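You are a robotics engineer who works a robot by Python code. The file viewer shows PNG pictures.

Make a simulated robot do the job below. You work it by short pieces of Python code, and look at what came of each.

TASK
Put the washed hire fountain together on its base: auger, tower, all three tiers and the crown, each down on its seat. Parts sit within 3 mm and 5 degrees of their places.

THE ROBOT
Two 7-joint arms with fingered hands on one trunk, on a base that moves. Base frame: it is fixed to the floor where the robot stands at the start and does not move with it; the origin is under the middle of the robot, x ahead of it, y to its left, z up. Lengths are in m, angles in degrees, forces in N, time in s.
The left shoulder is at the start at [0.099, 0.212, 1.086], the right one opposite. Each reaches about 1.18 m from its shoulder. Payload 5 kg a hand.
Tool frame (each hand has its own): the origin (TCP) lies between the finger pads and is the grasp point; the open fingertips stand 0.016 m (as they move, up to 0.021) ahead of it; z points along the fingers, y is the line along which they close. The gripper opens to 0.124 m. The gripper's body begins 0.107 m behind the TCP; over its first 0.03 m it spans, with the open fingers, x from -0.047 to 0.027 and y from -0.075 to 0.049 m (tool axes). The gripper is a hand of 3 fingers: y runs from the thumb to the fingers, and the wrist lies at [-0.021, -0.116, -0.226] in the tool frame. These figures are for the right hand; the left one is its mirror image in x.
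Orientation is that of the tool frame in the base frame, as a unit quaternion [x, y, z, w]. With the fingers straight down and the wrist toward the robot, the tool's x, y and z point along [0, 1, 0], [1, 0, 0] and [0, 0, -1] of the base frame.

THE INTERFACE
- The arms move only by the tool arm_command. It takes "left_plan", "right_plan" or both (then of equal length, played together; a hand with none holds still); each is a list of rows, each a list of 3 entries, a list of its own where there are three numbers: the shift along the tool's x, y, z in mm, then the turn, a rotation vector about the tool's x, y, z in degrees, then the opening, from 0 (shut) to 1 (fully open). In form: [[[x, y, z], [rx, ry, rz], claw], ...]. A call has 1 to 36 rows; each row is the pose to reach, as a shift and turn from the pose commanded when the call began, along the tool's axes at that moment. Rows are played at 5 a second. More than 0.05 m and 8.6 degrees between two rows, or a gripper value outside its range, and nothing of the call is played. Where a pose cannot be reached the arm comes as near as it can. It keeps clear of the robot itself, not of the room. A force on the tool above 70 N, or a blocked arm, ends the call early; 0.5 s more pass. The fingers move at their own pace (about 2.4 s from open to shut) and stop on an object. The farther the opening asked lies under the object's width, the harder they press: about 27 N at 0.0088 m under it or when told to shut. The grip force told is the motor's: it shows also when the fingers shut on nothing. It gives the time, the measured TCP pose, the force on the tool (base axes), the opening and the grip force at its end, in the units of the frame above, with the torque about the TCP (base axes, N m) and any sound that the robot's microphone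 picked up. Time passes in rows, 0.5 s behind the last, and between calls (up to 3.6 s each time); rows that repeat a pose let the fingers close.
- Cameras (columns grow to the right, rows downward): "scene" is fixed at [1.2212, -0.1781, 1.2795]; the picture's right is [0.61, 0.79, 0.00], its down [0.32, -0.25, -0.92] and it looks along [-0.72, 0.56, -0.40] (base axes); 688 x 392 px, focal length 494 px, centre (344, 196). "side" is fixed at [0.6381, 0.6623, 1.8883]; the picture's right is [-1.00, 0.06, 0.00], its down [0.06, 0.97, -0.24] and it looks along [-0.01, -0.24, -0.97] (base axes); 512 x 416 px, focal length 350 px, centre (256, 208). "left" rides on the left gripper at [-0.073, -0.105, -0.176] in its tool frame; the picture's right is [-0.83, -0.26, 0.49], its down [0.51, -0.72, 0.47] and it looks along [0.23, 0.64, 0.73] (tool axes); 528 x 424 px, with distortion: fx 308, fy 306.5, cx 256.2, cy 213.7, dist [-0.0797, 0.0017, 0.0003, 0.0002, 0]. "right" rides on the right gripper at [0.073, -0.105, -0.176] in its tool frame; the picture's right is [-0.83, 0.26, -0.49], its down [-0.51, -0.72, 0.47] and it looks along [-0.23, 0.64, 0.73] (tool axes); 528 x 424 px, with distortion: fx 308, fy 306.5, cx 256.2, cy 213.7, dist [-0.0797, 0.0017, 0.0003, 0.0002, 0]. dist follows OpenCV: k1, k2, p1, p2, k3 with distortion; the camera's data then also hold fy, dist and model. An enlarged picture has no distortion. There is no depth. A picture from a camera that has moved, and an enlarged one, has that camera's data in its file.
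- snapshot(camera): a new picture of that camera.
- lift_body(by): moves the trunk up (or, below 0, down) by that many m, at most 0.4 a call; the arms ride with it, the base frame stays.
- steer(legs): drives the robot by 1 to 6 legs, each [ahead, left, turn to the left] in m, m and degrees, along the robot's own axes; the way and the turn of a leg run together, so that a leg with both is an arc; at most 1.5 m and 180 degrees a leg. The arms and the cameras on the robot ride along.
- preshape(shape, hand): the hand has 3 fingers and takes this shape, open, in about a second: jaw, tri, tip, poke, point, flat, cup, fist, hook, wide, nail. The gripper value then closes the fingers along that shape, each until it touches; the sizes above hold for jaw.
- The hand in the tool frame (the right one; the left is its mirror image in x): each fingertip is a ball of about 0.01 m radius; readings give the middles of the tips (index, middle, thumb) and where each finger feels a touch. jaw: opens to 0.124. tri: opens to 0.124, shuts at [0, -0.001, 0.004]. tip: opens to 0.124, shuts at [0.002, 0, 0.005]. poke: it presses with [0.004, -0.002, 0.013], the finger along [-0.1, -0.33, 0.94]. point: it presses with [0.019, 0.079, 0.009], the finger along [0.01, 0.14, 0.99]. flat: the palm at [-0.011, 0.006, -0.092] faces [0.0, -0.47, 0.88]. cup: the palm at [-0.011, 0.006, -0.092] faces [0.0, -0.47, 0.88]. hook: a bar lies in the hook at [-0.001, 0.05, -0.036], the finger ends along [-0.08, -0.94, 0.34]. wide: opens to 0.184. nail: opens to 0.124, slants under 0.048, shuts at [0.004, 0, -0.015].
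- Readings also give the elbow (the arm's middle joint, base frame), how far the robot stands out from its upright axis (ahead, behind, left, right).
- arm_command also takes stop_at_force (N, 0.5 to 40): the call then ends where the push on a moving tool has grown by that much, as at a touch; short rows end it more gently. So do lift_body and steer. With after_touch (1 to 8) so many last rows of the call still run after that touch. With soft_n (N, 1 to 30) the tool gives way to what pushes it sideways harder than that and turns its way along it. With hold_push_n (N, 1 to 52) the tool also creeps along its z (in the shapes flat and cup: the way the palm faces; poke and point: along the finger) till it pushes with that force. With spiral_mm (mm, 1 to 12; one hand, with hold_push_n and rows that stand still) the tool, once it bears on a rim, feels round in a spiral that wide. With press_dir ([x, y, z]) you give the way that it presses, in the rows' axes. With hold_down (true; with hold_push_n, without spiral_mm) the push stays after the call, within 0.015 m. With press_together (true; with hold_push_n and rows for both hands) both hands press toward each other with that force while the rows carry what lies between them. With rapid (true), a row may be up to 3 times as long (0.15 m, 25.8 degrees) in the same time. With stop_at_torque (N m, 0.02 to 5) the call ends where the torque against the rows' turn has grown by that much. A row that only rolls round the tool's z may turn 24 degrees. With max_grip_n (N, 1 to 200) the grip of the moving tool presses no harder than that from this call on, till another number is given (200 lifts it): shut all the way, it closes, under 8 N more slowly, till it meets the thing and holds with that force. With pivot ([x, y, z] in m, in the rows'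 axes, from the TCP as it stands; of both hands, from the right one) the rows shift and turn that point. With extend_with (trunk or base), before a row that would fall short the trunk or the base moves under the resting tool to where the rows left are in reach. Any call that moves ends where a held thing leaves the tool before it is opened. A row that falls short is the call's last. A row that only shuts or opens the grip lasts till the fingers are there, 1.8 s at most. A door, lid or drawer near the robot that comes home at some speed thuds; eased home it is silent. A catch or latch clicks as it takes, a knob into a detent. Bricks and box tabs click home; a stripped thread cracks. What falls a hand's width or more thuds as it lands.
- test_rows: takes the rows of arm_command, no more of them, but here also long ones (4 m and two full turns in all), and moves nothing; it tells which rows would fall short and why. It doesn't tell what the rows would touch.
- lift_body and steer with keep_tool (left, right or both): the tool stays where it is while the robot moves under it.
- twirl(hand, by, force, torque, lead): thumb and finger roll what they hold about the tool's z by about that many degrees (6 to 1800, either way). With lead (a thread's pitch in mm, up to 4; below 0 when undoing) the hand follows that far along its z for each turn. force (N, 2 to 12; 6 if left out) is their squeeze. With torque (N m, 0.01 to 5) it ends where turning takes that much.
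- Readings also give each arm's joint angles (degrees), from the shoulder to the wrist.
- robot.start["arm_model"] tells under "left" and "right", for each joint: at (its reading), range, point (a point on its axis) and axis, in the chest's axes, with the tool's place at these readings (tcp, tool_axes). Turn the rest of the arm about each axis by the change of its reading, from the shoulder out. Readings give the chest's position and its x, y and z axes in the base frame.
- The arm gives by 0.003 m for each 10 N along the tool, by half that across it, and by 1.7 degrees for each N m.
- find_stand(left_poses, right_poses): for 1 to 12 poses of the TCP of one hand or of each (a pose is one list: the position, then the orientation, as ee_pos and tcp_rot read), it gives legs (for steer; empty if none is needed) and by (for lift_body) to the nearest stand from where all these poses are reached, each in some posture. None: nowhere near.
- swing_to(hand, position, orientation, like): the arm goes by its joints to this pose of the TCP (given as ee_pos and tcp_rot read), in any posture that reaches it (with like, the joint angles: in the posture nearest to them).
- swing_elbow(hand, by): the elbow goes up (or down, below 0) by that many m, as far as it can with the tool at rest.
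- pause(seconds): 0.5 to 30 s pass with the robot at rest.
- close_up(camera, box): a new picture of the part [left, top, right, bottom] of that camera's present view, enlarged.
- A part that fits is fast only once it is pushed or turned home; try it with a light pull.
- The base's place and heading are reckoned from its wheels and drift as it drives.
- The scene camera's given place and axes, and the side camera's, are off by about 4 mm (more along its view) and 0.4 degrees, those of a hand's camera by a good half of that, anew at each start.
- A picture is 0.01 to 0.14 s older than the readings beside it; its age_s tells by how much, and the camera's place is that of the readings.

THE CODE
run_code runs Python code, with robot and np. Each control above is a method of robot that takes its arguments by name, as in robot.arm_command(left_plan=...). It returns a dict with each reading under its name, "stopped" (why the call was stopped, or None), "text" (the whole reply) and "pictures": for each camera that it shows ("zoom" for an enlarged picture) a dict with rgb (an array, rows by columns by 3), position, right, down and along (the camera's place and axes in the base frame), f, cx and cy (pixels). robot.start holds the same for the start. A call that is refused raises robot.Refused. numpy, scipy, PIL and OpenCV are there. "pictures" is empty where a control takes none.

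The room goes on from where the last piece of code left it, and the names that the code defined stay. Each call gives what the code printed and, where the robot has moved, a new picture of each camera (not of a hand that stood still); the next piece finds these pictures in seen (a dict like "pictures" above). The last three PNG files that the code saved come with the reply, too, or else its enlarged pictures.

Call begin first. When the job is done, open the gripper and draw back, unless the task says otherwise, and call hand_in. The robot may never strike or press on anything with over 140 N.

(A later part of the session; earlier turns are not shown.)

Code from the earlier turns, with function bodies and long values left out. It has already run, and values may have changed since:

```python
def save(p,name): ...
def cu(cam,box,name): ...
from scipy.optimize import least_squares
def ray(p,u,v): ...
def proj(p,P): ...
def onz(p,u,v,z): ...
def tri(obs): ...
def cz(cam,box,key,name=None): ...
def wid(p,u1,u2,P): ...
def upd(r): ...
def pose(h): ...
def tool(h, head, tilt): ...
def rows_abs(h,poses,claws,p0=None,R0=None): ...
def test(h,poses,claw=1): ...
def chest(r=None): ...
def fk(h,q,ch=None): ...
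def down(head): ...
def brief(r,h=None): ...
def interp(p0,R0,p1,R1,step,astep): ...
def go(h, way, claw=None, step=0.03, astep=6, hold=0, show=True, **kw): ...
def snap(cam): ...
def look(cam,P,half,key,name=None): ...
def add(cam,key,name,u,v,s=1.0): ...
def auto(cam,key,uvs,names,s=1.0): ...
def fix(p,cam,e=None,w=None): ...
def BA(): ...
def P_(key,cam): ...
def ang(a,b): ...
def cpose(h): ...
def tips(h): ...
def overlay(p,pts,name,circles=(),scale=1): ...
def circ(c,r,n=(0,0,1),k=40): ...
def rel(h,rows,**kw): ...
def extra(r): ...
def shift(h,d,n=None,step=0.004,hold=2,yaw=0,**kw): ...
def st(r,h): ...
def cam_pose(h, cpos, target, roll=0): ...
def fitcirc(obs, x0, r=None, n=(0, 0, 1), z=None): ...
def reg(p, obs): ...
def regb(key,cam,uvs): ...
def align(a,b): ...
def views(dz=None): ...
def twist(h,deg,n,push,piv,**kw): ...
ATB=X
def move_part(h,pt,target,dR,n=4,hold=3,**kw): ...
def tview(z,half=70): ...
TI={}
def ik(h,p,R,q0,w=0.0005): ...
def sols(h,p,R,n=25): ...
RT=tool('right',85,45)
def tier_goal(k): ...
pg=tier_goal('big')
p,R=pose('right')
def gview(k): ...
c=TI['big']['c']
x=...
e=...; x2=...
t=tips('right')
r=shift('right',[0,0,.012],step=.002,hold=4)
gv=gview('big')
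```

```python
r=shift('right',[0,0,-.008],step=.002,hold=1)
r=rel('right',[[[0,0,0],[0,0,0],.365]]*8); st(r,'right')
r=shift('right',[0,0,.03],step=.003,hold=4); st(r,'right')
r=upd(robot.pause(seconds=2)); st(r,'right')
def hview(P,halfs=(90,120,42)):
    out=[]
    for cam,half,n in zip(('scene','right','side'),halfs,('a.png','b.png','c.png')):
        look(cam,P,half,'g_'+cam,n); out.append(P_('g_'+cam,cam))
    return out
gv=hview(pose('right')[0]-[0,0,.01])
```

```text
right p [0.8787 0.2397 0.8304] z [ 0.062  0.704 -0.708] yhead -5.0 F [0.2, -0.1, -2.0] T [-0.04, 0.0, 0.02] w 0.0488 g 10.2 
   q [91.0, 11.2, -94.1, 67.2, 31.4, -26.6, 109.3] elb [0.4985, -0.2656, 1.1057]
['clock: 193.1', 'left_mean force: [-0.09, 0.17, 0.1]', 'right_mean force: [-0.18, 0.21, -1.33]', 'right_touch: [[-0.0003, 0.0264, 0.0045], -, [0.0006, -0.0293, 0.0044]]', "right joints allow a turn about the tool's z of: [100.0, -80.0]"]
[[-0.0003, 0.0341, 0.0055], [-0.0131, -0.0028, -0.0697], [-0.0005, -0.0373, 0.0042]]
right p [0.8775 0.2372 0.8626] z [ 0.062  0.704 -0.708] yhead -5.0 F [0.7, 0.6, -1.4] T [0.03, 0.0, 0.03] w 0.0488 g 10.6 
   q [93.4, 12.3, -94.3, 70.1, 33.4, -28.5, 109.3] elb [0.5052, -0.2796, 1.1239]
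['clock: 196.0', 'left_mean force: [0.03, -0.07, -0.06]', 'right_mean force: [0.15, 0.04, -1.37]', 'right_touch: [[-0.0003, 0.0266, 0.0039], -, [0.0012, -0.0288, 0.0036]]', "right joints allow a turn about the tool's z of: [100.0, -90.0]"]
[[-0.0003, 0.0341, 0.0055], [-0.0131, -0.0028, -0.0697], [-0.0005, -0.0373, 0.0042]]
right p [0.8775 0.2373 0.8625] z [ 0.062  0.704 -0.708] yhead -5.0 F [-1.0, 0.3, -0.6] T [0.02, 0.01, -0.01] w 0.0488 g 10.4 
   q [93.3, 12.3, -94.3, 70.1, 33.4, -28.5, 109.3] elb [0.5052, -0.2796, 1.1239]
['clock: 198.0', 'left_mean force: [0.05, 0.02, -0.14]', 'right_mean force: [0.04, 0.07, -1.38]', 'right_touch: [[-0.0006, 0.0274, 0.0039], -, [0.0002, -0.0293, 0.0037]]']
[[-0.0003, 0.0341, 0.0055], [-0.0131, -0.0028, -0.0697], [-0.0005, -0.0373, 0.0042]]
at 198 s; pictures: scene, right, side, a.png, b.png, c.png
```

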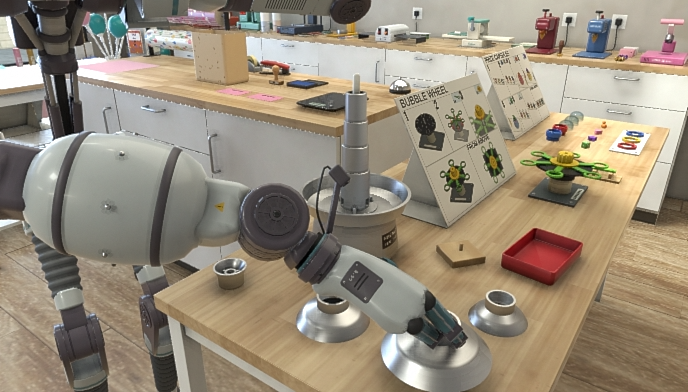

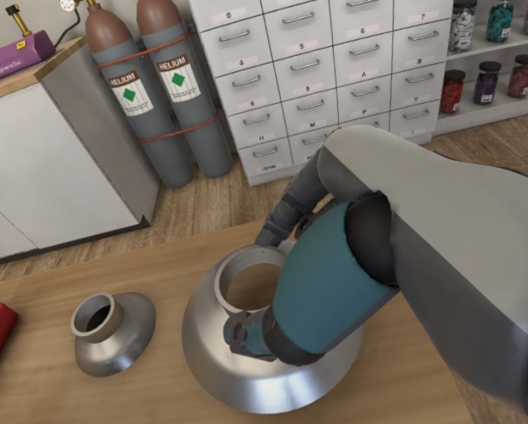

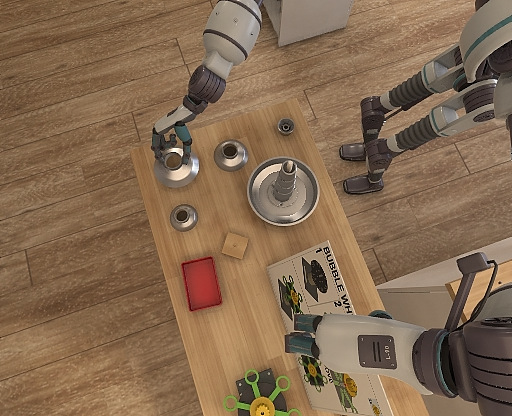

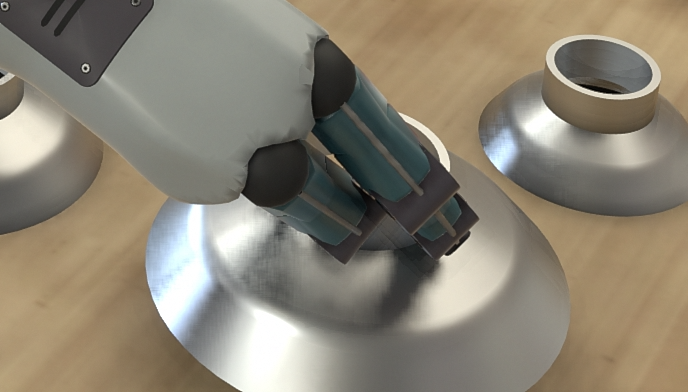

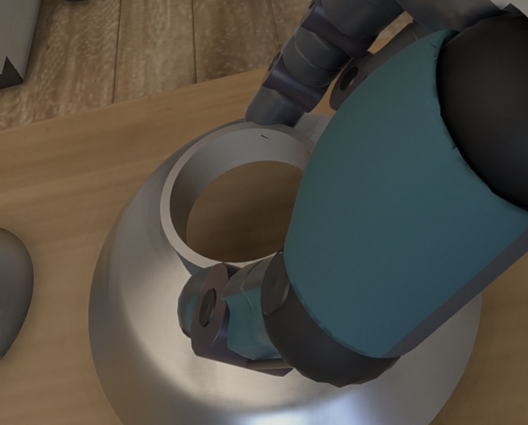

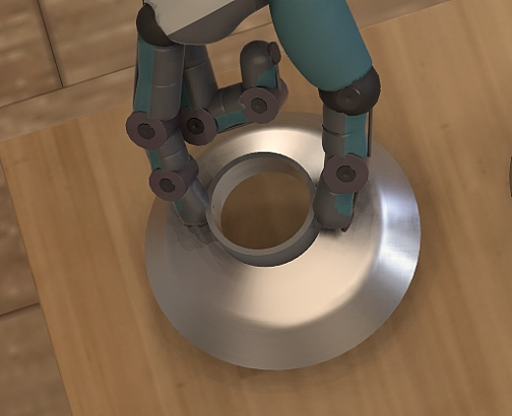

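```python
C0=np.array([.5426,.3708,0])
off=RT.apply([0,-.001,.004])
r=go('right',[([.86,.24,1.0],RT),([.80,.25,1.205],RT),(C0+[0,0,1.20]-off,RT)],step=.018,hold=5); st(r,'right')
gv=hview(C0+[0,0,1.16],(90,120,45))
```

```text
right p [0.5443 0.369  1.2032] z [ 0.066  0.703 -0.708] yhead -5.1 F [-1.1, 0.7, -2.1] T [-0.01, -0.01, 0.03] w 0.0488 g 11.4 
   q [118.6, 5.3, -86.5, 115.8, 42.6, -76.5, 137.8] elb [0.5371, -0.2227, 1.3345]
right p [0.5443 0.369  1.2032] z [ 0.066  0.703 -0.708] yhead -5.1 F [-1.1, 0.7, -2.1] T [-0.01, -0.01, 0.03] w 0.0488 g 11.4 
   q [118.6, 5.3, -86.5, 115.8, 42.6, -76.5, 137.8] elb [0.5371, -0.2227, 1.3345]
['clock: 206.8', 'left_mean force: [-0.13, -0.03, -0.2]', 'right_mean force: [-0.43, -0.1, -1.3]', 'right_touch: [[0.0005, 0.0268, 0.0032], -, [0.0014, -0.0294, 0.0037]]', "right joints allow a turn about the tool's z of: [60.0, -360.0]"]
[[-0.0003, 0.0341, 0.0055], [-0.0131, -0.0028, -0.0697], [-0.0005, -0.0373, 0.0042]]
at 207 s; pictures: scene, right, side, a.png, b.png, c.png
```

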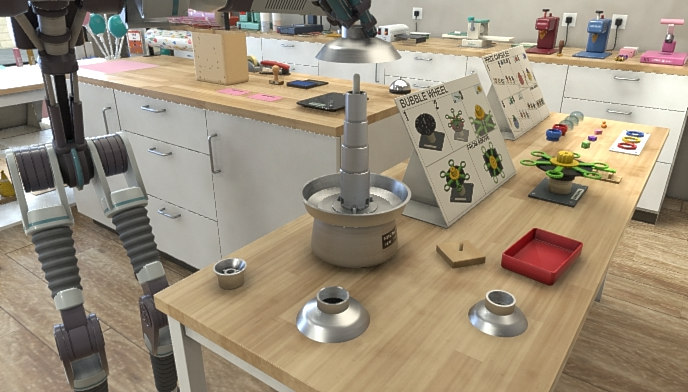

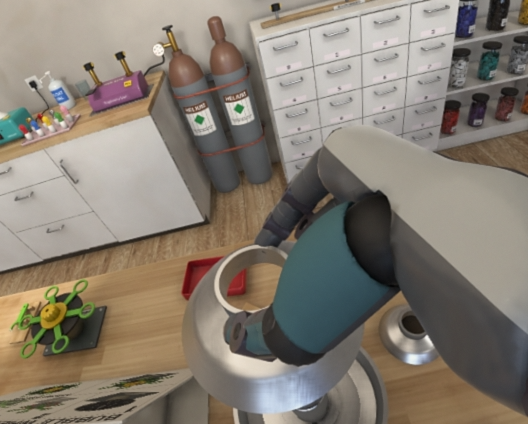

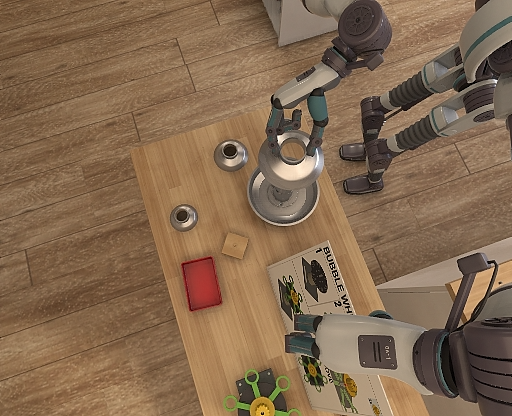

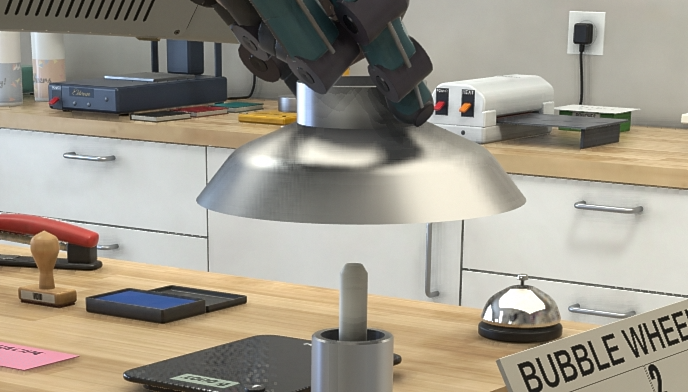

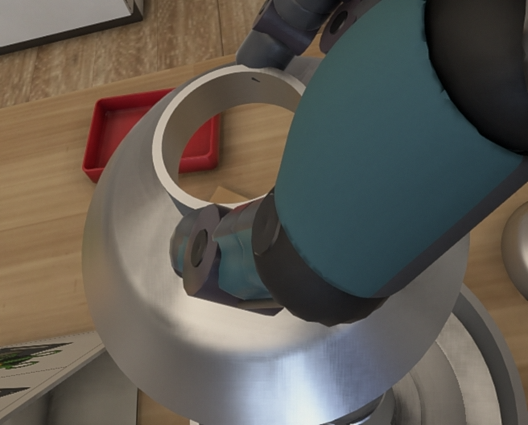

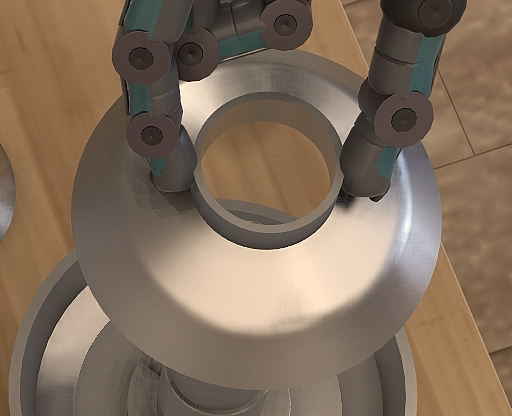

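```python
HT={'big':.0535,'mid':.048,'sm':.0425}
def fittier(k,obs,c0):
    # obs: list of (cam, kind, pixels); kinds: in (bore top), out (collar top), sk (skirt foot)
    T=TI[k]
    def mk(x):
        n=np.array([x[3],x[4],1]);n/=np.linalg.norm(n); c=x[:3]
        return {'in':(c,T['ri'],n),'out':(c,T['ro'],n),'sk':(c-n*x[5],T['rs'],n)}
    def res(x):
        M=mk(x);out=[]
        for p,kind,uvs in obs:
            C=proj(p,circ(*M[kind],720))
            for uv in uvs:
                d=np.linalg.norm(C-uv,axis=1); i=int(np.argmin(d)); t=C[(i+1)%720]-C[i-1]; t/=np.linalg.norm(t)
                w=np.array(uv)-C[i]; out.append(w[0]*t[1]-w[1]*t[0])
        return np.r_[out,(x[5]-HT[k])/.001,x[3:5]/.1]
    x0=np.r_[c0,0,0,HT[k]]
    s=least_squares(lambda y:res(x0+y-1),np.ones(6),x_scale=[.001]*3+[.01]*2+[.001],diff_step=1e-5)
    x=x0+s.x-1
    print('centre',x[:3],'off mm',(x[:2]-C0[:2])*1000,'tilt deg',np.degrees(x[3:5]),'h %.4f'%x[5],'maxres %.1f'%np.abs(s.fun).max())
    return x,mk(x)
x,M=fittier('big',[(gv[0],'sk',[(196,201),(526,202),(360,224),(260,219),(460,219)]),(gv[2],'sk',[(71,217),(442,222),(260,390),(130,338),(390,335),(110,105)]),(gv[2],'in',[(201,161),(265,98),(331,162),(266,225)])],C0+[0,0,1.205])
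overlay(gv[0],[ATB],'a.png',[circ(*m) for m in M.values()]+[circ(C0+[0,0,1.0925],.0186)]); overlay(gv[2],[ATB],'b.png',[circ(*m) for m in M.values()]); overlay(gv[1],[],'c.png',[circ(*m) for m in M.values()])
```

```text
centre [0.5455 0.3728 1.2066] off mm [2.9467 2.0002] tilt deg [0.7644 0.2352] h 0.0507 maxres 3.7
at 207 s; pictures: a.png, b.png, c.png
```

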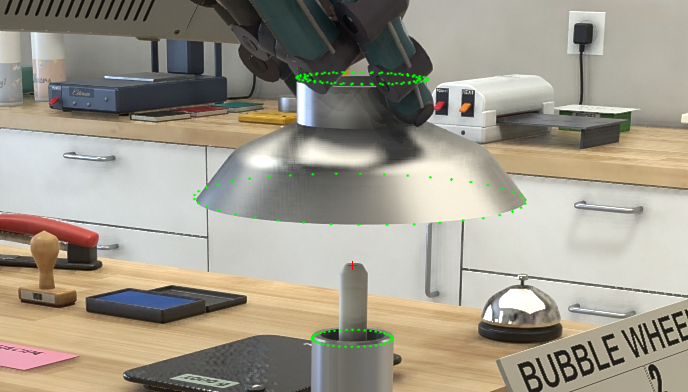

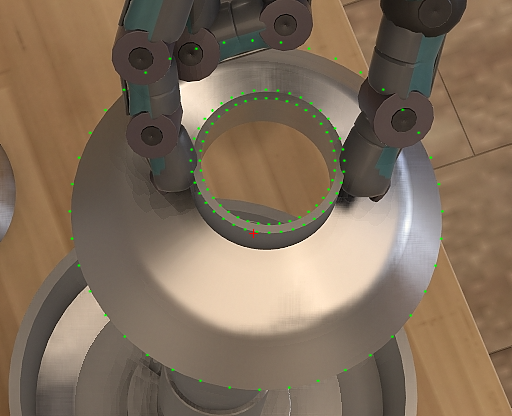

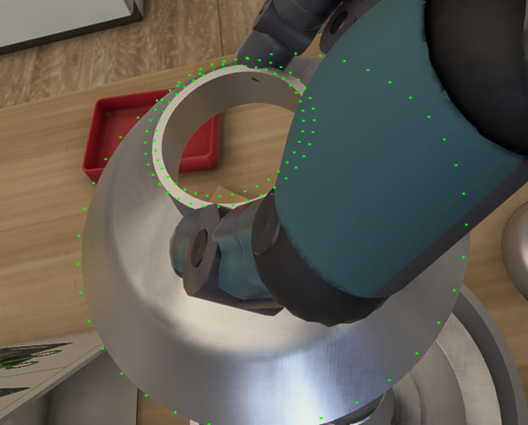

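```python
r=shift('right',[-.0027,-.0019,0],n=2,hold=0)
r=shift('right',[0,0,-.135],step=.0045,hold=3,stop_at_force=2.5); st(r,'right')
gv=hview(C0+[0,0,1.06],(80,100,42))
```

```text
right p [0.5423 0.367  1.0681] z [ 0.066  0.703 -0.708] yhead -5.1 F [0.6, -0.4, -1.0] T [0.0, -0.02, -0.01] w 0.0487 g 10.9 
   q [109.1, 5.2, -96.6, 116.1, 28.0, -73.7, 143.1] elb [0.5367, -0.2206, 1.2507]
['clock: 214.4', 'left_mean force: [0.12, -0.02, 0.2]', 'right_mean force: [0.1, -0.02, -1.58]', 'right_touch: [[-0.0003, 0.0274, 0.0039], -, [0.0008, -0.0281, 0.005]]', "right joints allow a turn about the tool's z of: [70.0, -360.0]"]
[[0.0006, 0.034, 0.0049], [-0.0131, -0.0028, -0.0697], [-0.0005, -0.0373, 0.0042]]
at 214 s; pictures: scene, right, side, a.png, b.png, c.png
```

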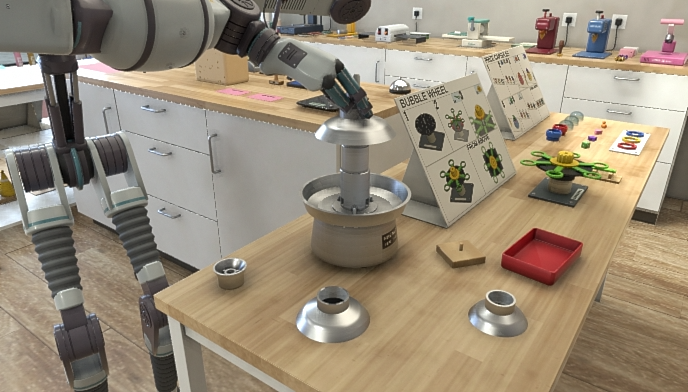

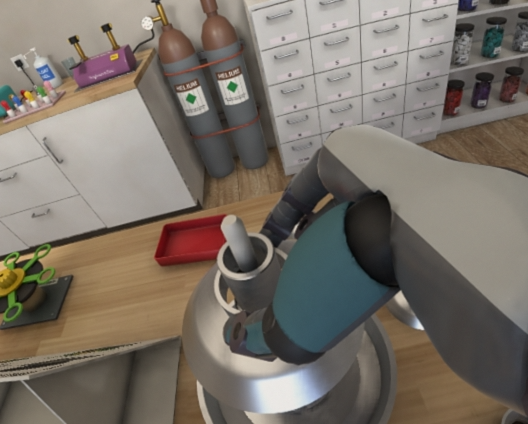

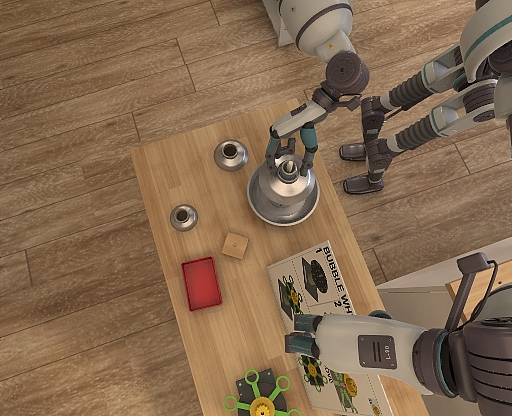

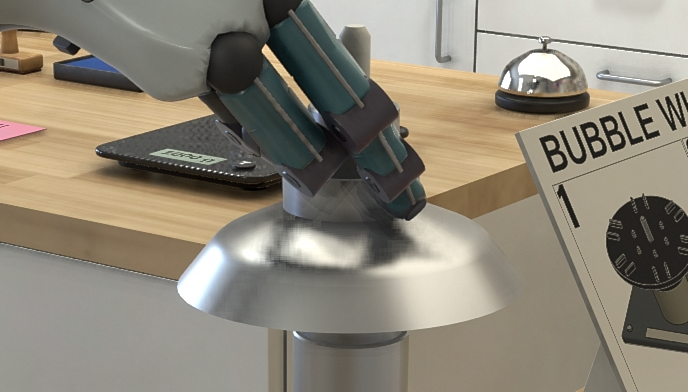

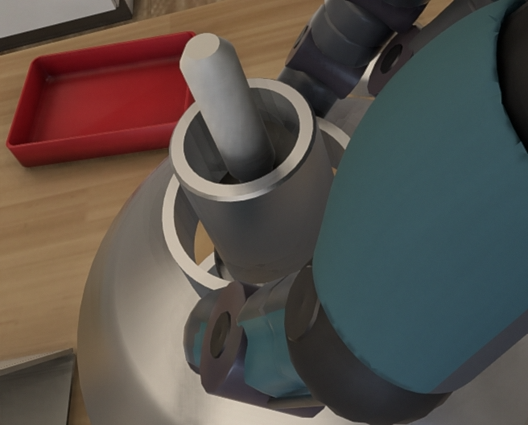

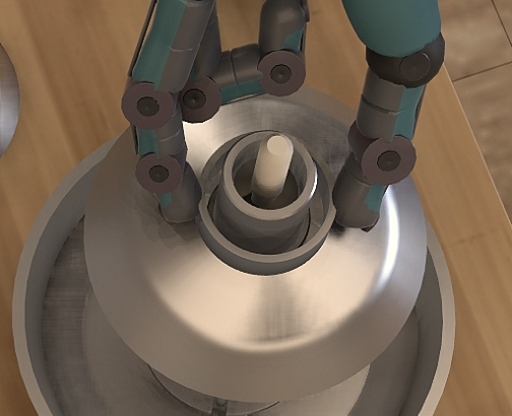

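```python
TOP=C0+[0,0,1.0935]
print(proj(gv[2],[ATB,TOP]),proj(gv[0],[ATB]))
xt,e=fitcirc([(gv[2],[(231,171),(308,172),(270,210),(268,132)]),(gv[1],[(183,147),(245,88),(301,125),(240,185)])],np.r_[TOP,.015],r=.015); print('tower top',xt,e)
pt=reg(gv[2],[(TOP,np.array([269.5,171.]))])
x,M=fittier('big',[(gv[0],'sk',[(177,287),(527,285),(352,333),(250,323),(455,323)]),(pt,'sk',[(84,238),(427,245),(262,403),(140,362),(380,355)]),(pt,'in',[(207,198),(327,200),(267,255)]),(pt,'out',[(199,199),(335,201),(267,262)])],C0+[0,0,1.071])
overlay(gv[0],[ATB],'a.png',[circ(*m) for m in M.values()]); overlay(pt,[ATB],'b.png',[circ(*m) for m in M.values()]+[circ(TOP,.0186)],2)
```

```text
[[277.3148 143.9536]
 [269.6128 174.4097]] [[352.793   26.4905]]
tower top [0.5427 0.3684 1.0924 0.015 ] 4.528845064620456
centre [0.5414 0.3727 1.071 ] off mm [-1.1573  1.9404] tilt deg [-0.5943  0.6641] h 0.0526 maxres 2.8
at 214 s; pictures: a.png, b.png
```

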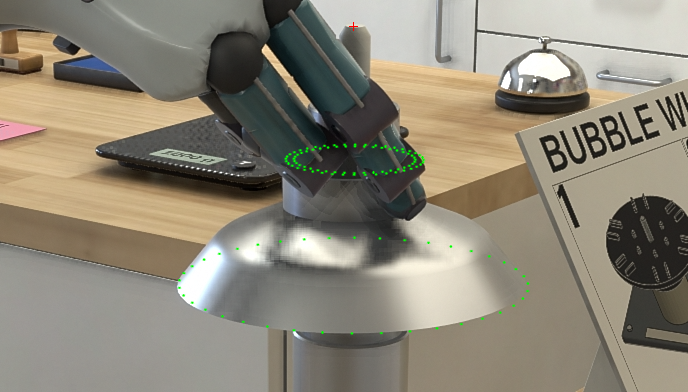

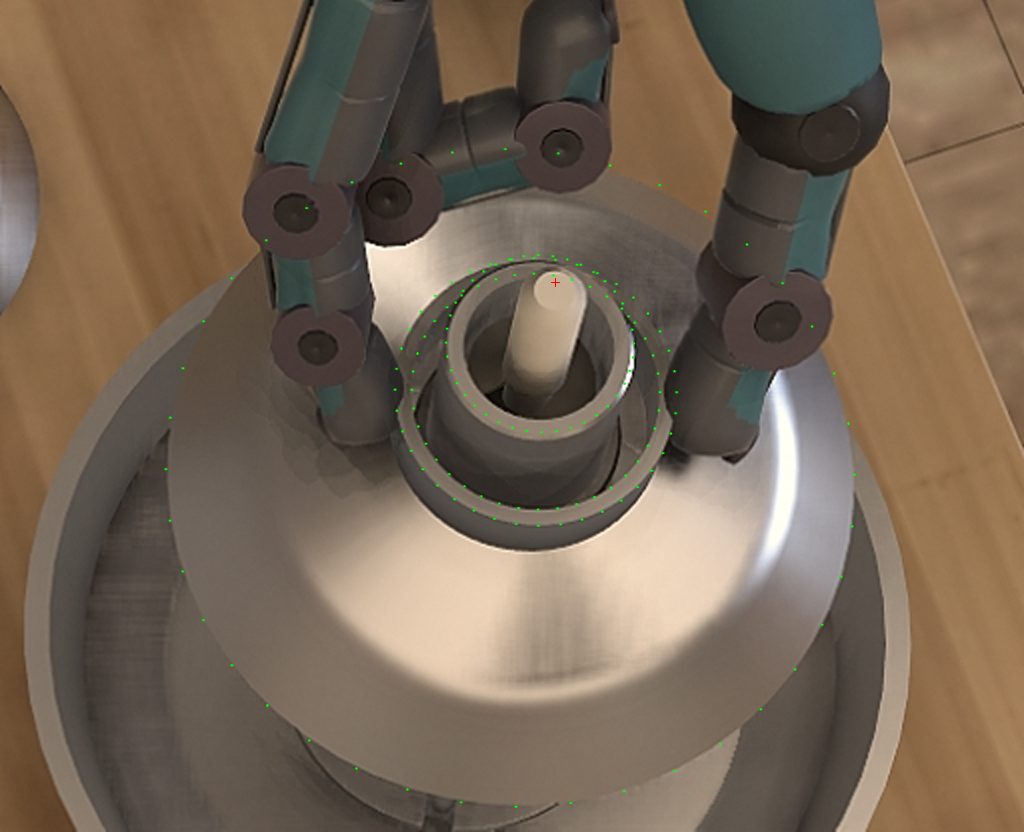

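```python
from scipy.ndimage import map_coordinates, gaussian_filter
def edges(p,c,r,n,rng_=4,k=90,arc=None,thr=3):
    im=gaussian_filter(np.array(p['rgb'],float),(.8,.8,0))
    P=circ(c,r,n,k); uv=proj(p,P); t=np.roll(uv,-1,0)-np.roll(uv,1,0); t/=np.linalg.norm(t,axis=1)[:,None]; nn=np.c_[t[:,1],-t[:,0]]
    s=np.arange(-rng_-1,rng_+1.01,.25); out=[]; H,W=im.shape[:2]
    cu_=proj(p,c)[0]
    for i in range(k):
        if not(6<uv[i,0]<W-6 and 6<uv[i,1]<H-6): continue
        if arc is not None:
            a=np.degrees(np.arctan2(uv[i,1]-cu_[1],uv[i,0]-cu_[0]))  # 90 = down in the picture
            if not any((a-lo)%360<=(hi-lo) for lo,hi in arc): continue
        xy=uv[i]+s[:,None]*nn[i]
        v=np.stack([map_coordinates(im[...,ch],[xy[:,1],xy[:,0]],order=1) for ch in range(3)],1)
        g=np.linalg.norm(v[4:]-v[:-4],axis=1); j=int(np.argmax(g))
        if g[j]>thr and 1<j<len(g)-2: out.append(xy[j+2])
    return out
def autotier(k,gv,c0,it=3,show=True):
    T=TI[k]; x=np.r_[c0,0,0,HT[k]]
    def mk(x):
        n=np.array([x[3],x[4],1]);n/=np.linalg.norm(n); c=x[:3]
        return {'in':(c,T['ri'],n),'out':(c,T['ro'],n),'sk':(c-n*x[5],T['rs'],n)}
    spec=[(gv[0],'sk',[(0,180)],10),(gv[2],'sk',[(-15,195)],9),(gv[2],'in',[(20,160)],3)]
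    for j in range(it):
        M=mk(x); obs=[(p,kind,edges(p,*M[kind],rng_=max(2.5,rg/(j+1)),arc=arc)) for p,kind,arc,rg in (spec if j else spec[:2])]
        def res(y):
            M=mk(y);out=[]
            for p,kind,uvs in obs:
                if not len(uvs): continue
                C=proj(p,circ(*M[kind],360)); U=np.array(uvs)
                i=np.argmin(((U[:,None]-C[None])**2).sum(2),1); t=C[(i+1)%360]-C[i-1]; t/=np.linalg.norm(t,axis=1)[:,None]; w=U-C[i]
                out+=list(w[:,0]*t[:,1]-w[:,1]*t[:,0])
            return np.r_[out,(y[5]-HT[k])/.0005,y[3:5]/.03]
        x0=x.copy(); s=least_squares(lambda y:res(x0+y-1),np.ones(6),x_scale=[.001]*3+[.01]*2+[.001],diff_step=1e-5,loss='soft_l1',f_scale=.7); x=x0+s.x-1
    print('centre',x[:3],'off mm',(x[:2]-C0[:2])*1000,'tilt deg',np.degrees(x[3:5]),'h %.4f'%x[5],'n',[len(o[2]) for o in obs],'med %.2f'%np.median(np.abs(s.fun)))
    if show:
        M=mk(x); overlay(gv[0],[ATB],'a.png',[circ(*m) for m in M.values()]); overlay(gv[2],[ATB],'b.png',[circ(*m) for m in M.values()]+[circ(TOP,.0186),circ(TOP,.015)],2)
    return x
HT['big']=.0515
x=autotier('big',gv,C0+[0,0,1.071])
E=edges(gv[2],TOP,.015,(0,0,1),3); print(fitcirc([(gv[2],E)],np.r_[TOP,.015],z=TOP[2]))
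```

```text
centre [0.5412 0.3707 1.0688] off mm [-1.3559 -0.0853] tilt deg [-0.8566  0.0471] h 0.0499 n [38, 50, 35] med 0.23
(array([0.5428, 0.3705, 1.0935, 0.0149]), np.float64(3.1719722391519274))
at 214 s; pictures: a.png, b.png
```

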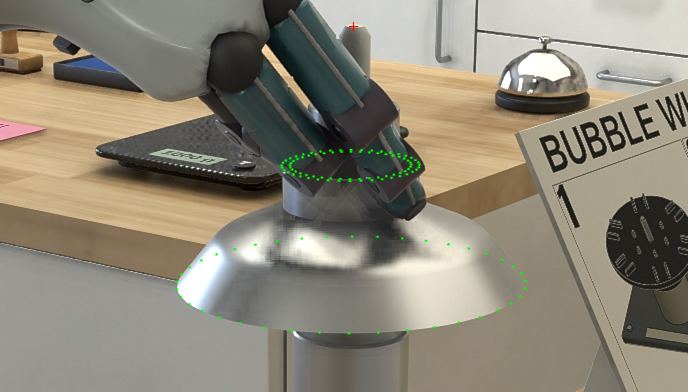

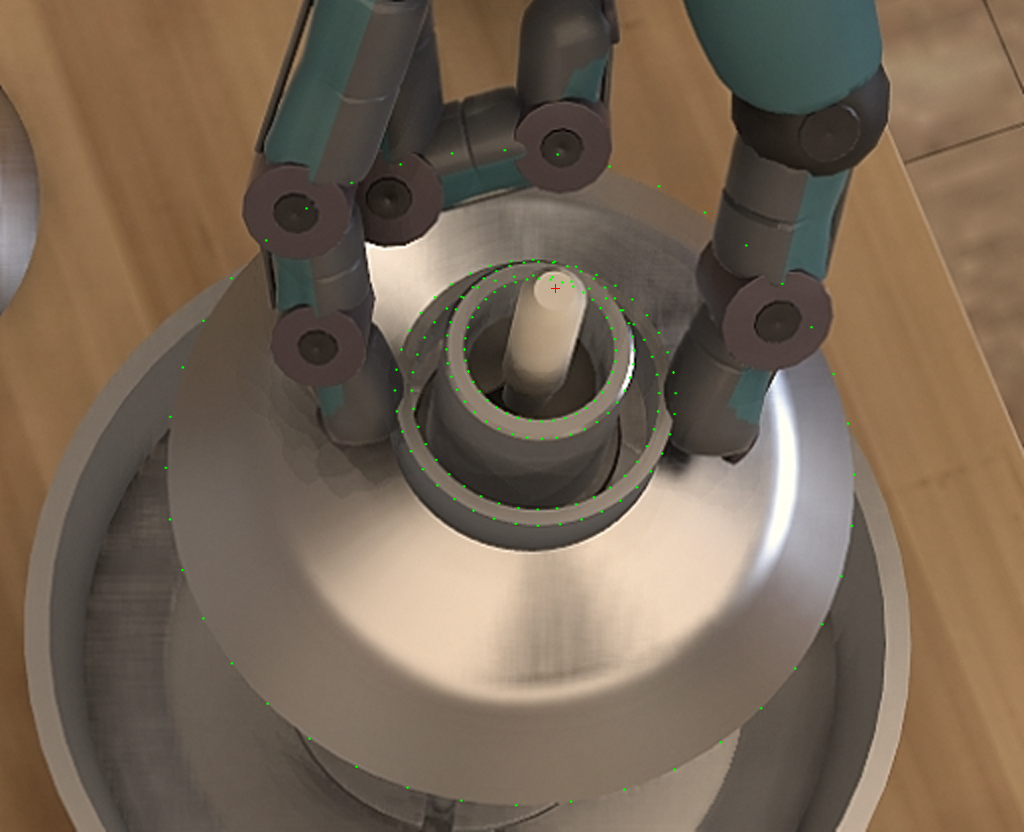

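```python
C0=np.array([.5427,.3707,0]); HT['big']=.050
r=shift('right',[.0013,0,-.003],n=1,hold=0)
r=shift('right',[0,0,-.047],step=.003,hold=3,stop_at_force=2.5); st(r,'right')
z=r['right_ee_pos'][2]
gv=hview(C0+[0,0,z-.01],(80,100,42)); x=autotier('big',gv,C0+[0,0,z+.001])
```

```text
right p [0.5434 0.367  1.0195] z [ 0.066  0.703 -0.708] yhead -5.1 F [-0.8, 0.3, -1.6] T [0.03, 0.02, -0.01] w 0.0491 g 11.4 
   q [105.3, 5.1, -99.7, 114.6, 22.9, -72.2, 144.1] elb [0.5351, -0.2205, 1.2171]
['clock: 218.9', 'left_mean force: [0.27, 0.02, 0.0]', 'right_mean force: [0.4, -0.03, -1.28]', 'right_touch: [[0.0003, 0.0265, 0.0046], -, [0.0006, -0.0299, 0.0045]]', "right joints allow a turn about the tool's z of: [80.0, -360.0]"]
[[0.0004, 0.0336, 0.0044], [-0.0131, -0.0028, -0.0697], [0.0011, -0.0366, 0.0045]]
centre [0.5426 0.3706 1.0205] off mm [-0.0621 -0.1327] tilt deg [-0.1706 -0.1514] h 0.0497 n [44, 53, 35] med 0.23
at 219 s; pictures: scene, right, side, c.png, a.png, b.png
```

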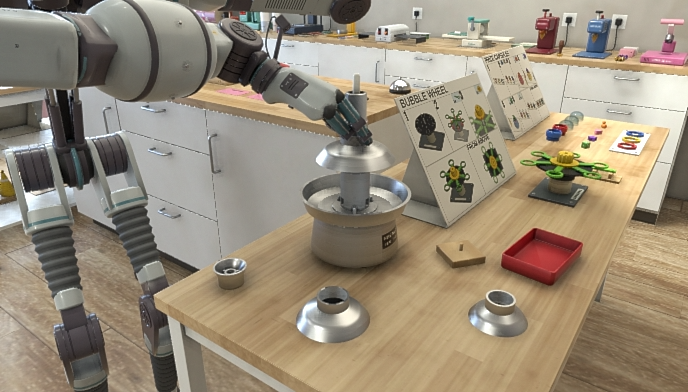

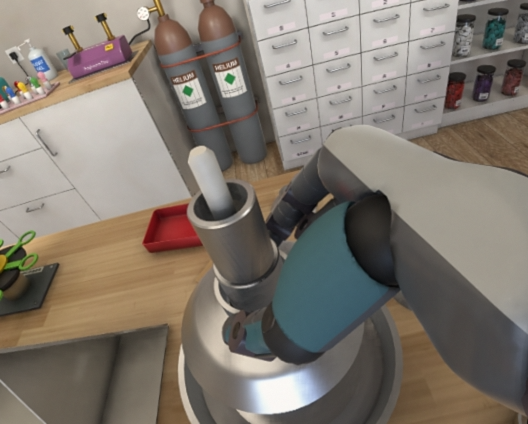

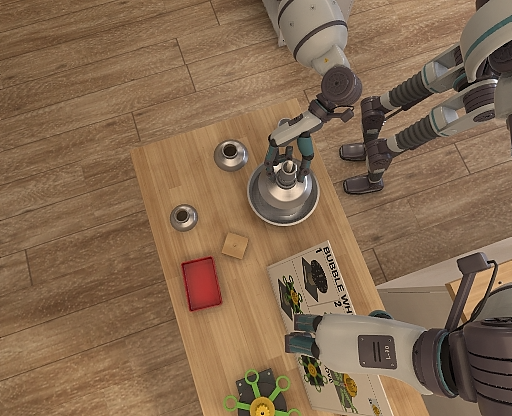

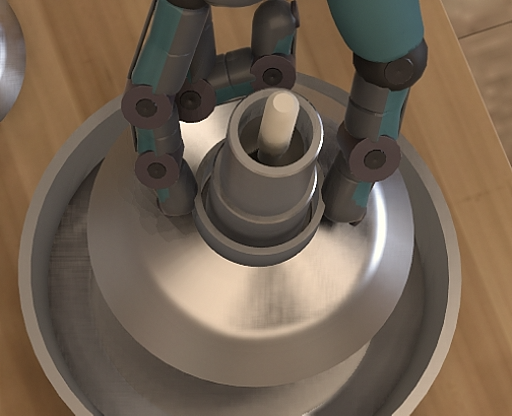

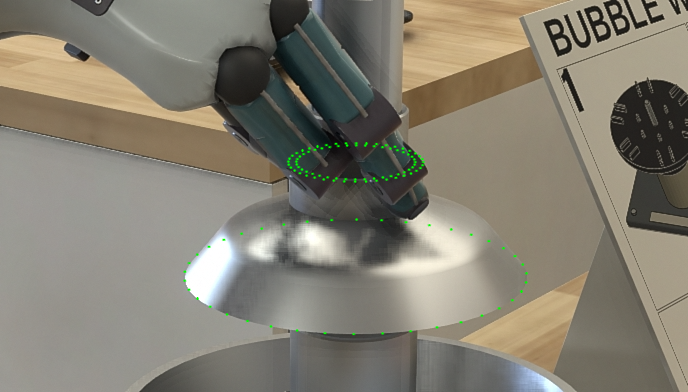

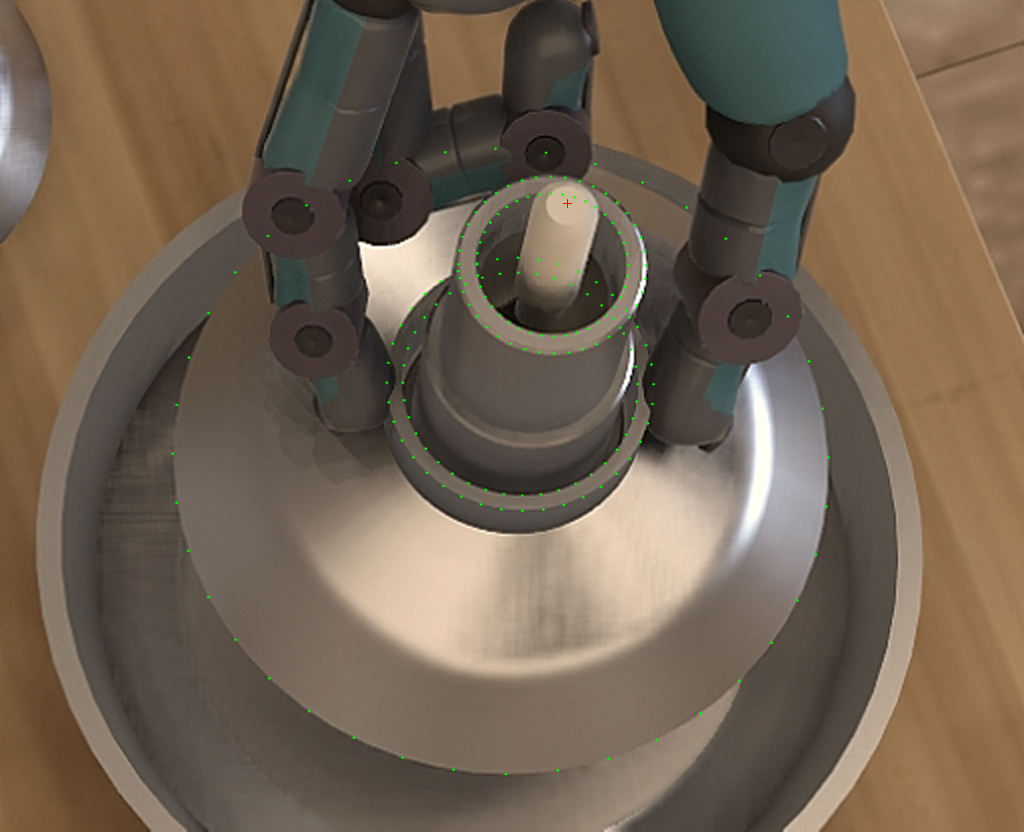

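```python
r=shift('right',[0,0,-.062],step=.002,hold=2,stop_at_force=3); st(r,'right')
z=r['right_ee_pos'][2]
gv=hview(C0+[0,0,z-.01],(80,100,42)); x=autotier('big',gv,C0+[0,0,z+.001])
```

```text
right p [0.5427 0.3669 0.9684] z [ 0.066  0.703 -0.708] yhead -5.1 F [-0.4, -0.2, -0.6] T [0.0, -0.01, 0.01] w 0.0494 g 11.8 
   q [98.6, 5.5, -100.4, 112.5, 16.9, -71.4, 142.1] elb [0.5242, -0.2198, 1.1614]
STOPPED stopped in row 27 (right hand): the force on the tool changed by as much as was asked; the commanded pose now lies on the row's line, as far along as the tool got
['clock: 224.9', 'right_touch: [[-0.0003, 0.0275, 0.0043], -, [0.0008, -0.0286, 0.0042]]', "right joints allow a turn about the tool's z of: [80.0, -360.0]", "stopped in row 27 (right hand): the force on the tool changed by as much as was asked; the commanded pose now lies on the row's line, as far along as the tool got"]
[[0.0004, 0.0336, 0.0044], [-0.0131, -0.0028, -0.0697], [-0.0006, -0.0371, 0.0035]]
centre [0.5422 0.3705 0.9691] off mm [-0.4728 -0.2127] tilt deg [-0.161   0.4337] h 0.0493 n [43, 51, 35] med 0.23
at 225 s; pictures: scene, right, side, c.png, a.png, b.png
```

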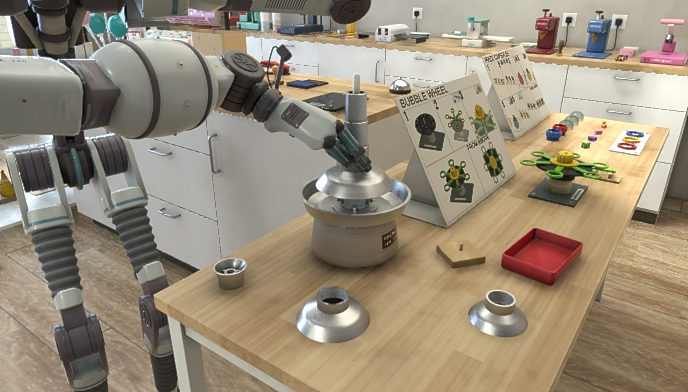

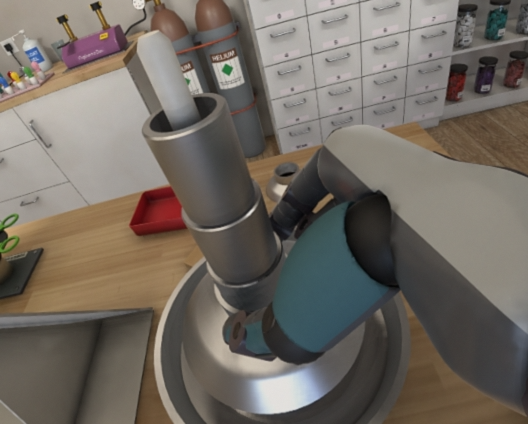

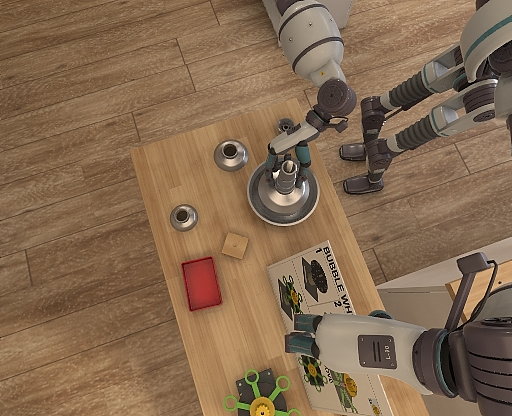

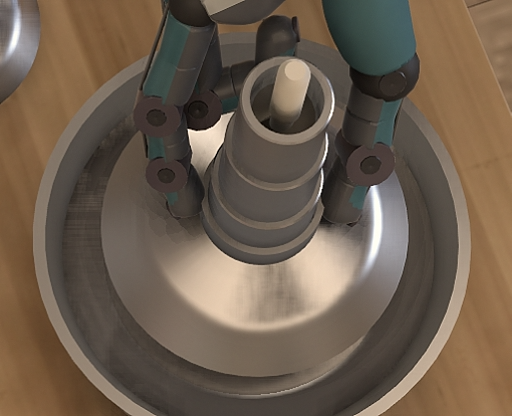

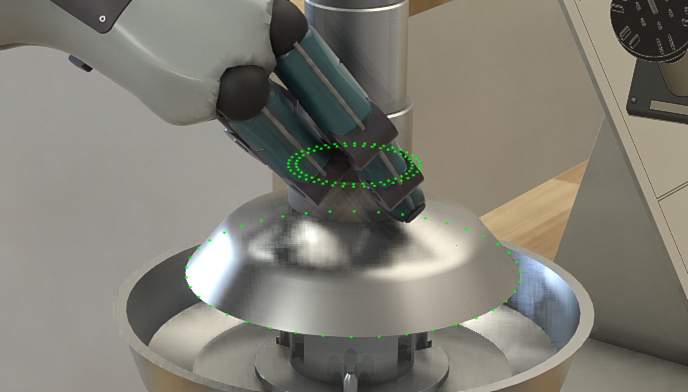

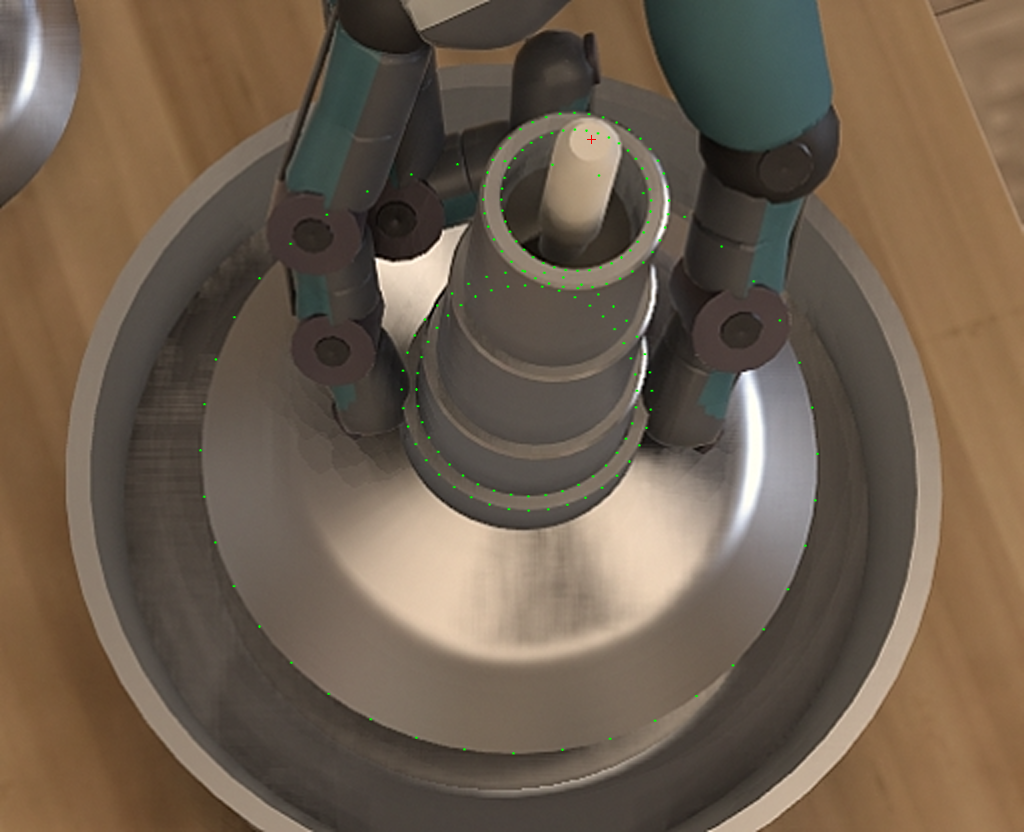

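```python
r=shift('right',[0,0,-.005],step=.0005,hold=0,stop_at_force=4); st(r,'right')
r=rel('right',[[[0,0,0],[0,0,0],c] for c in (.42,.47,.55,.62,.62,.62)])
p,R=pose('right')
r=go('right',[(p+R.apply([0,0,-.03]),RT),(p+R.apply([0,0,-.14]),RT)],step=.01,hold=1,stop_at_force=4)
r=go('right',[([.62,.17,1.06],RT),([.699,.19,.95],RT)],hold=2)
gv=hview(C0+[0,0,.96],(80,100,42)); x=autotier('big',gv,C0+[0,0,.968])
```

```text
right p [0.5424 0.3664 0.968 ] z [ 0.066  0.703 -0.708] yhead -5.1 F [0.0, 0.4, 1.1] T [0.02, 0.04, -0.02] w 0.0487 g 11.2 
   q [98.4, 5.6, -100.3, 112.6, 16.8, -71.5, 142.0] elb [0.5252, -0.2246, 1.1604]
STOPPED stopped in row 6 (right hand): the force on the tool changed by as much as was asked; the commanded pose now lies on the row's line, as far along as the tool got
['clock: 226.5', 'right_touch: [[0.0003, 0.0268, 0.0037], -, [0.0018, -0.029, 0.005]]', "right joints allow a turn about the tool's z of: [80.0, -360.0]", "stopped in row 6 (right hand): the force on the tool changed by as much as was asked; the commanded pose now lies on the row's line, as far along as the tool got"]
[[0.0006, 0.0346, 0.0049], [-0.0131, -0.0028, -0.0697], [0.0005, -0.0371, 0.0036]]
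right p [0.5351 0.2688 1.0663] z [ 0.061  0.708 -0.704] yhead -5.2 F [0.2, 0.4, -0.9] T [0.02, -0.03, -0.03] w 0.0774 g 0.0 
   q [105.5, 17.6, -94.6, 127.2, 26.0, -74.3, 139.8] elb [0.5215, -0.3227, 1.2256]
right p [0.6988 0.1877 0.9523] z [ 0.062  0.702 -0.71 ] yhead -4.7 F [-0.2, 0.2, 0.0] T [-0.02, 0.04, 0.07] w 0.0774 g 0.1 
   q [99.6, 27.6, -98.5, 109.0, 22.0, -48.3, 128.9] elb [0.4859, -0.4005, 1.1817]
centre [0.5422 0.3704 0.9693] off mm [-0.5071 -0.257 ] tilt deg [-0.1047  0.4841] h 0.0495 n [45, 51, 35] med 0.25
at 238 s; pictures: scene, right, side, c.png, a.png, b.png
```

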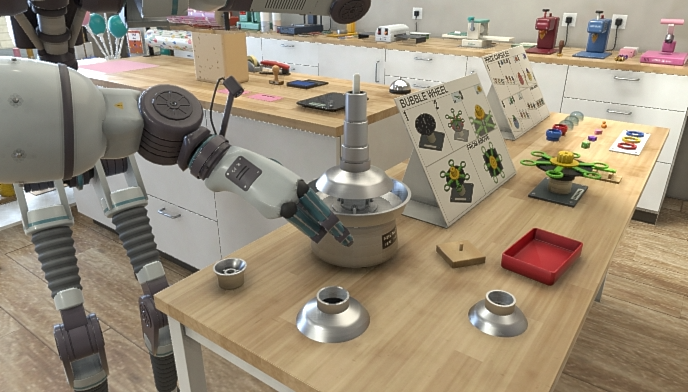

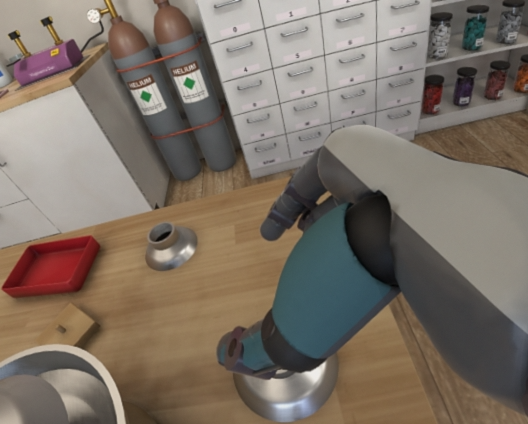

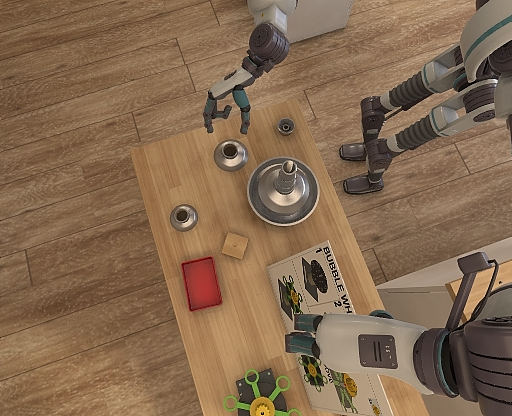

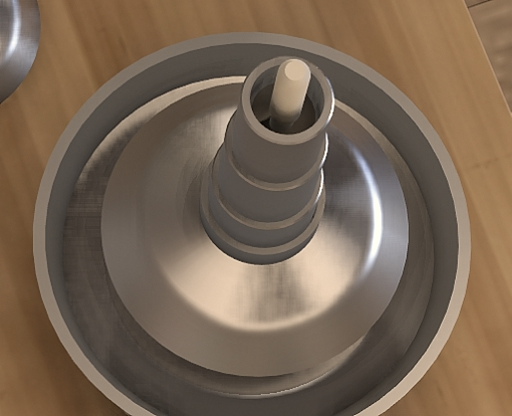

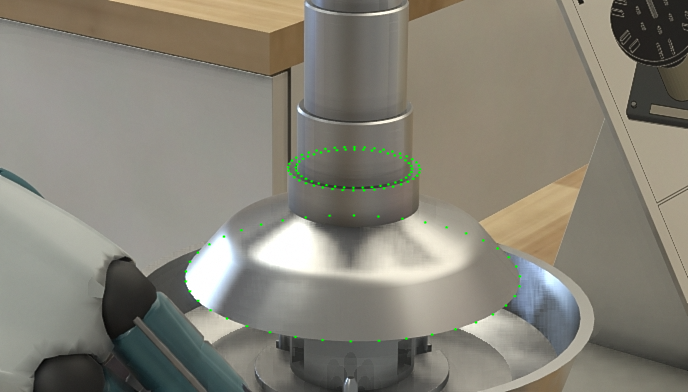

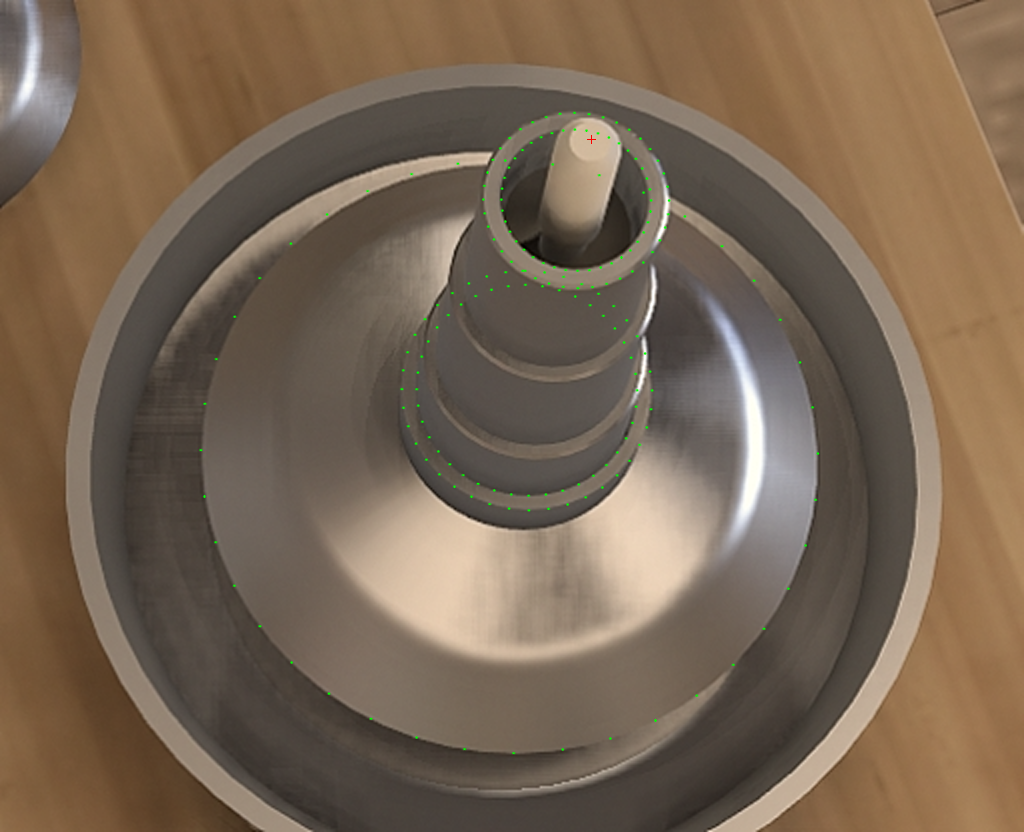

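```python
HT['mid']=.044; HT['sm']=.039
for k in ('sm','mid'):
    gv=hview(TI[k]['c']-[0,0,.02],(80,100,42)); x=autotier(k,gv,TI[k]['c'],show=False); print(k,x[:3]-TI[k]['c'])
    TI[k]['c2']=x[:3].copy()
k='mid'; TI[k]['c']=(TI[k]['c']+TI[k]['c2'])/2
pg=tier_goal(k)+[0,-.0005,0]
r=go('right',[(pg+[0,0,.018],RT)],claw=.52,step=.012,hold=3)
p,R=pose('right')
r=shift('right',pg-p,step=.003,hold=3,stop_at_force=3); st(r,'right'); print(pg)
gv=gview(k)
```

```text
centre [0.8592 0.4099 0.8184] off mm [316.5043  39.1696] tilt deg [ 0.2159 -0.1858] h 0.0389 n [45, 53, 34] med 0.29
sm [-0.0009  0.0005 -0.0006]
centre [0.6993 0.2008 0.8215] off mm [ 156.5888 -169.9048] tilt deg [ 1.4527 -0.0658] h 0.0396 n [44, 49, 34] med 0.34
mid [-0.0003 -0.0006 -0.0027]
right p [0.6991 0.2015 0.8371] z [ 0.058  0.705 -0.707] yhead -4.8 F [0.0, 0.3, 0.0] T [0.0, -0.02, 0.01] w 0.0641 g 0.1 
   q [89.7, 24.4, -99.8, 100.4, 10.8, -43.2, 132.0] elb [0.4695, -0.3747, 1.1029]
right p [0.6991 0.1972 0.82  ] z [ 0.058  0.705 -0.707] yhead -4.8 F [0.2, 0.3, -0.2] T [-0.02, 0.03, -0.02] w 0.0641 g 0.1 
   q [88.0, 24.5, -99.5, 99.3, 9.4, -42.3, 131.9] elb [0.4673, -0.3791, 1.0933]
['clock: 242.4', 'left_mean force: [0.06, -0.41, 0.3]', 'right_mean force: [-0.3, -0.44, 0.03]', "right joints allow a turn about the tool's z of: [110.0, -350.0]"]
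[[0.0005, 0.0418, 0.005], [-0.013, -0.004, -0.0572], [0.0002, -0.0431, 0.0043]]
[0.6992 0.1978 0.8207]
at 242 s; pictures: scene, right, side, a.png, b.png, c.png
```

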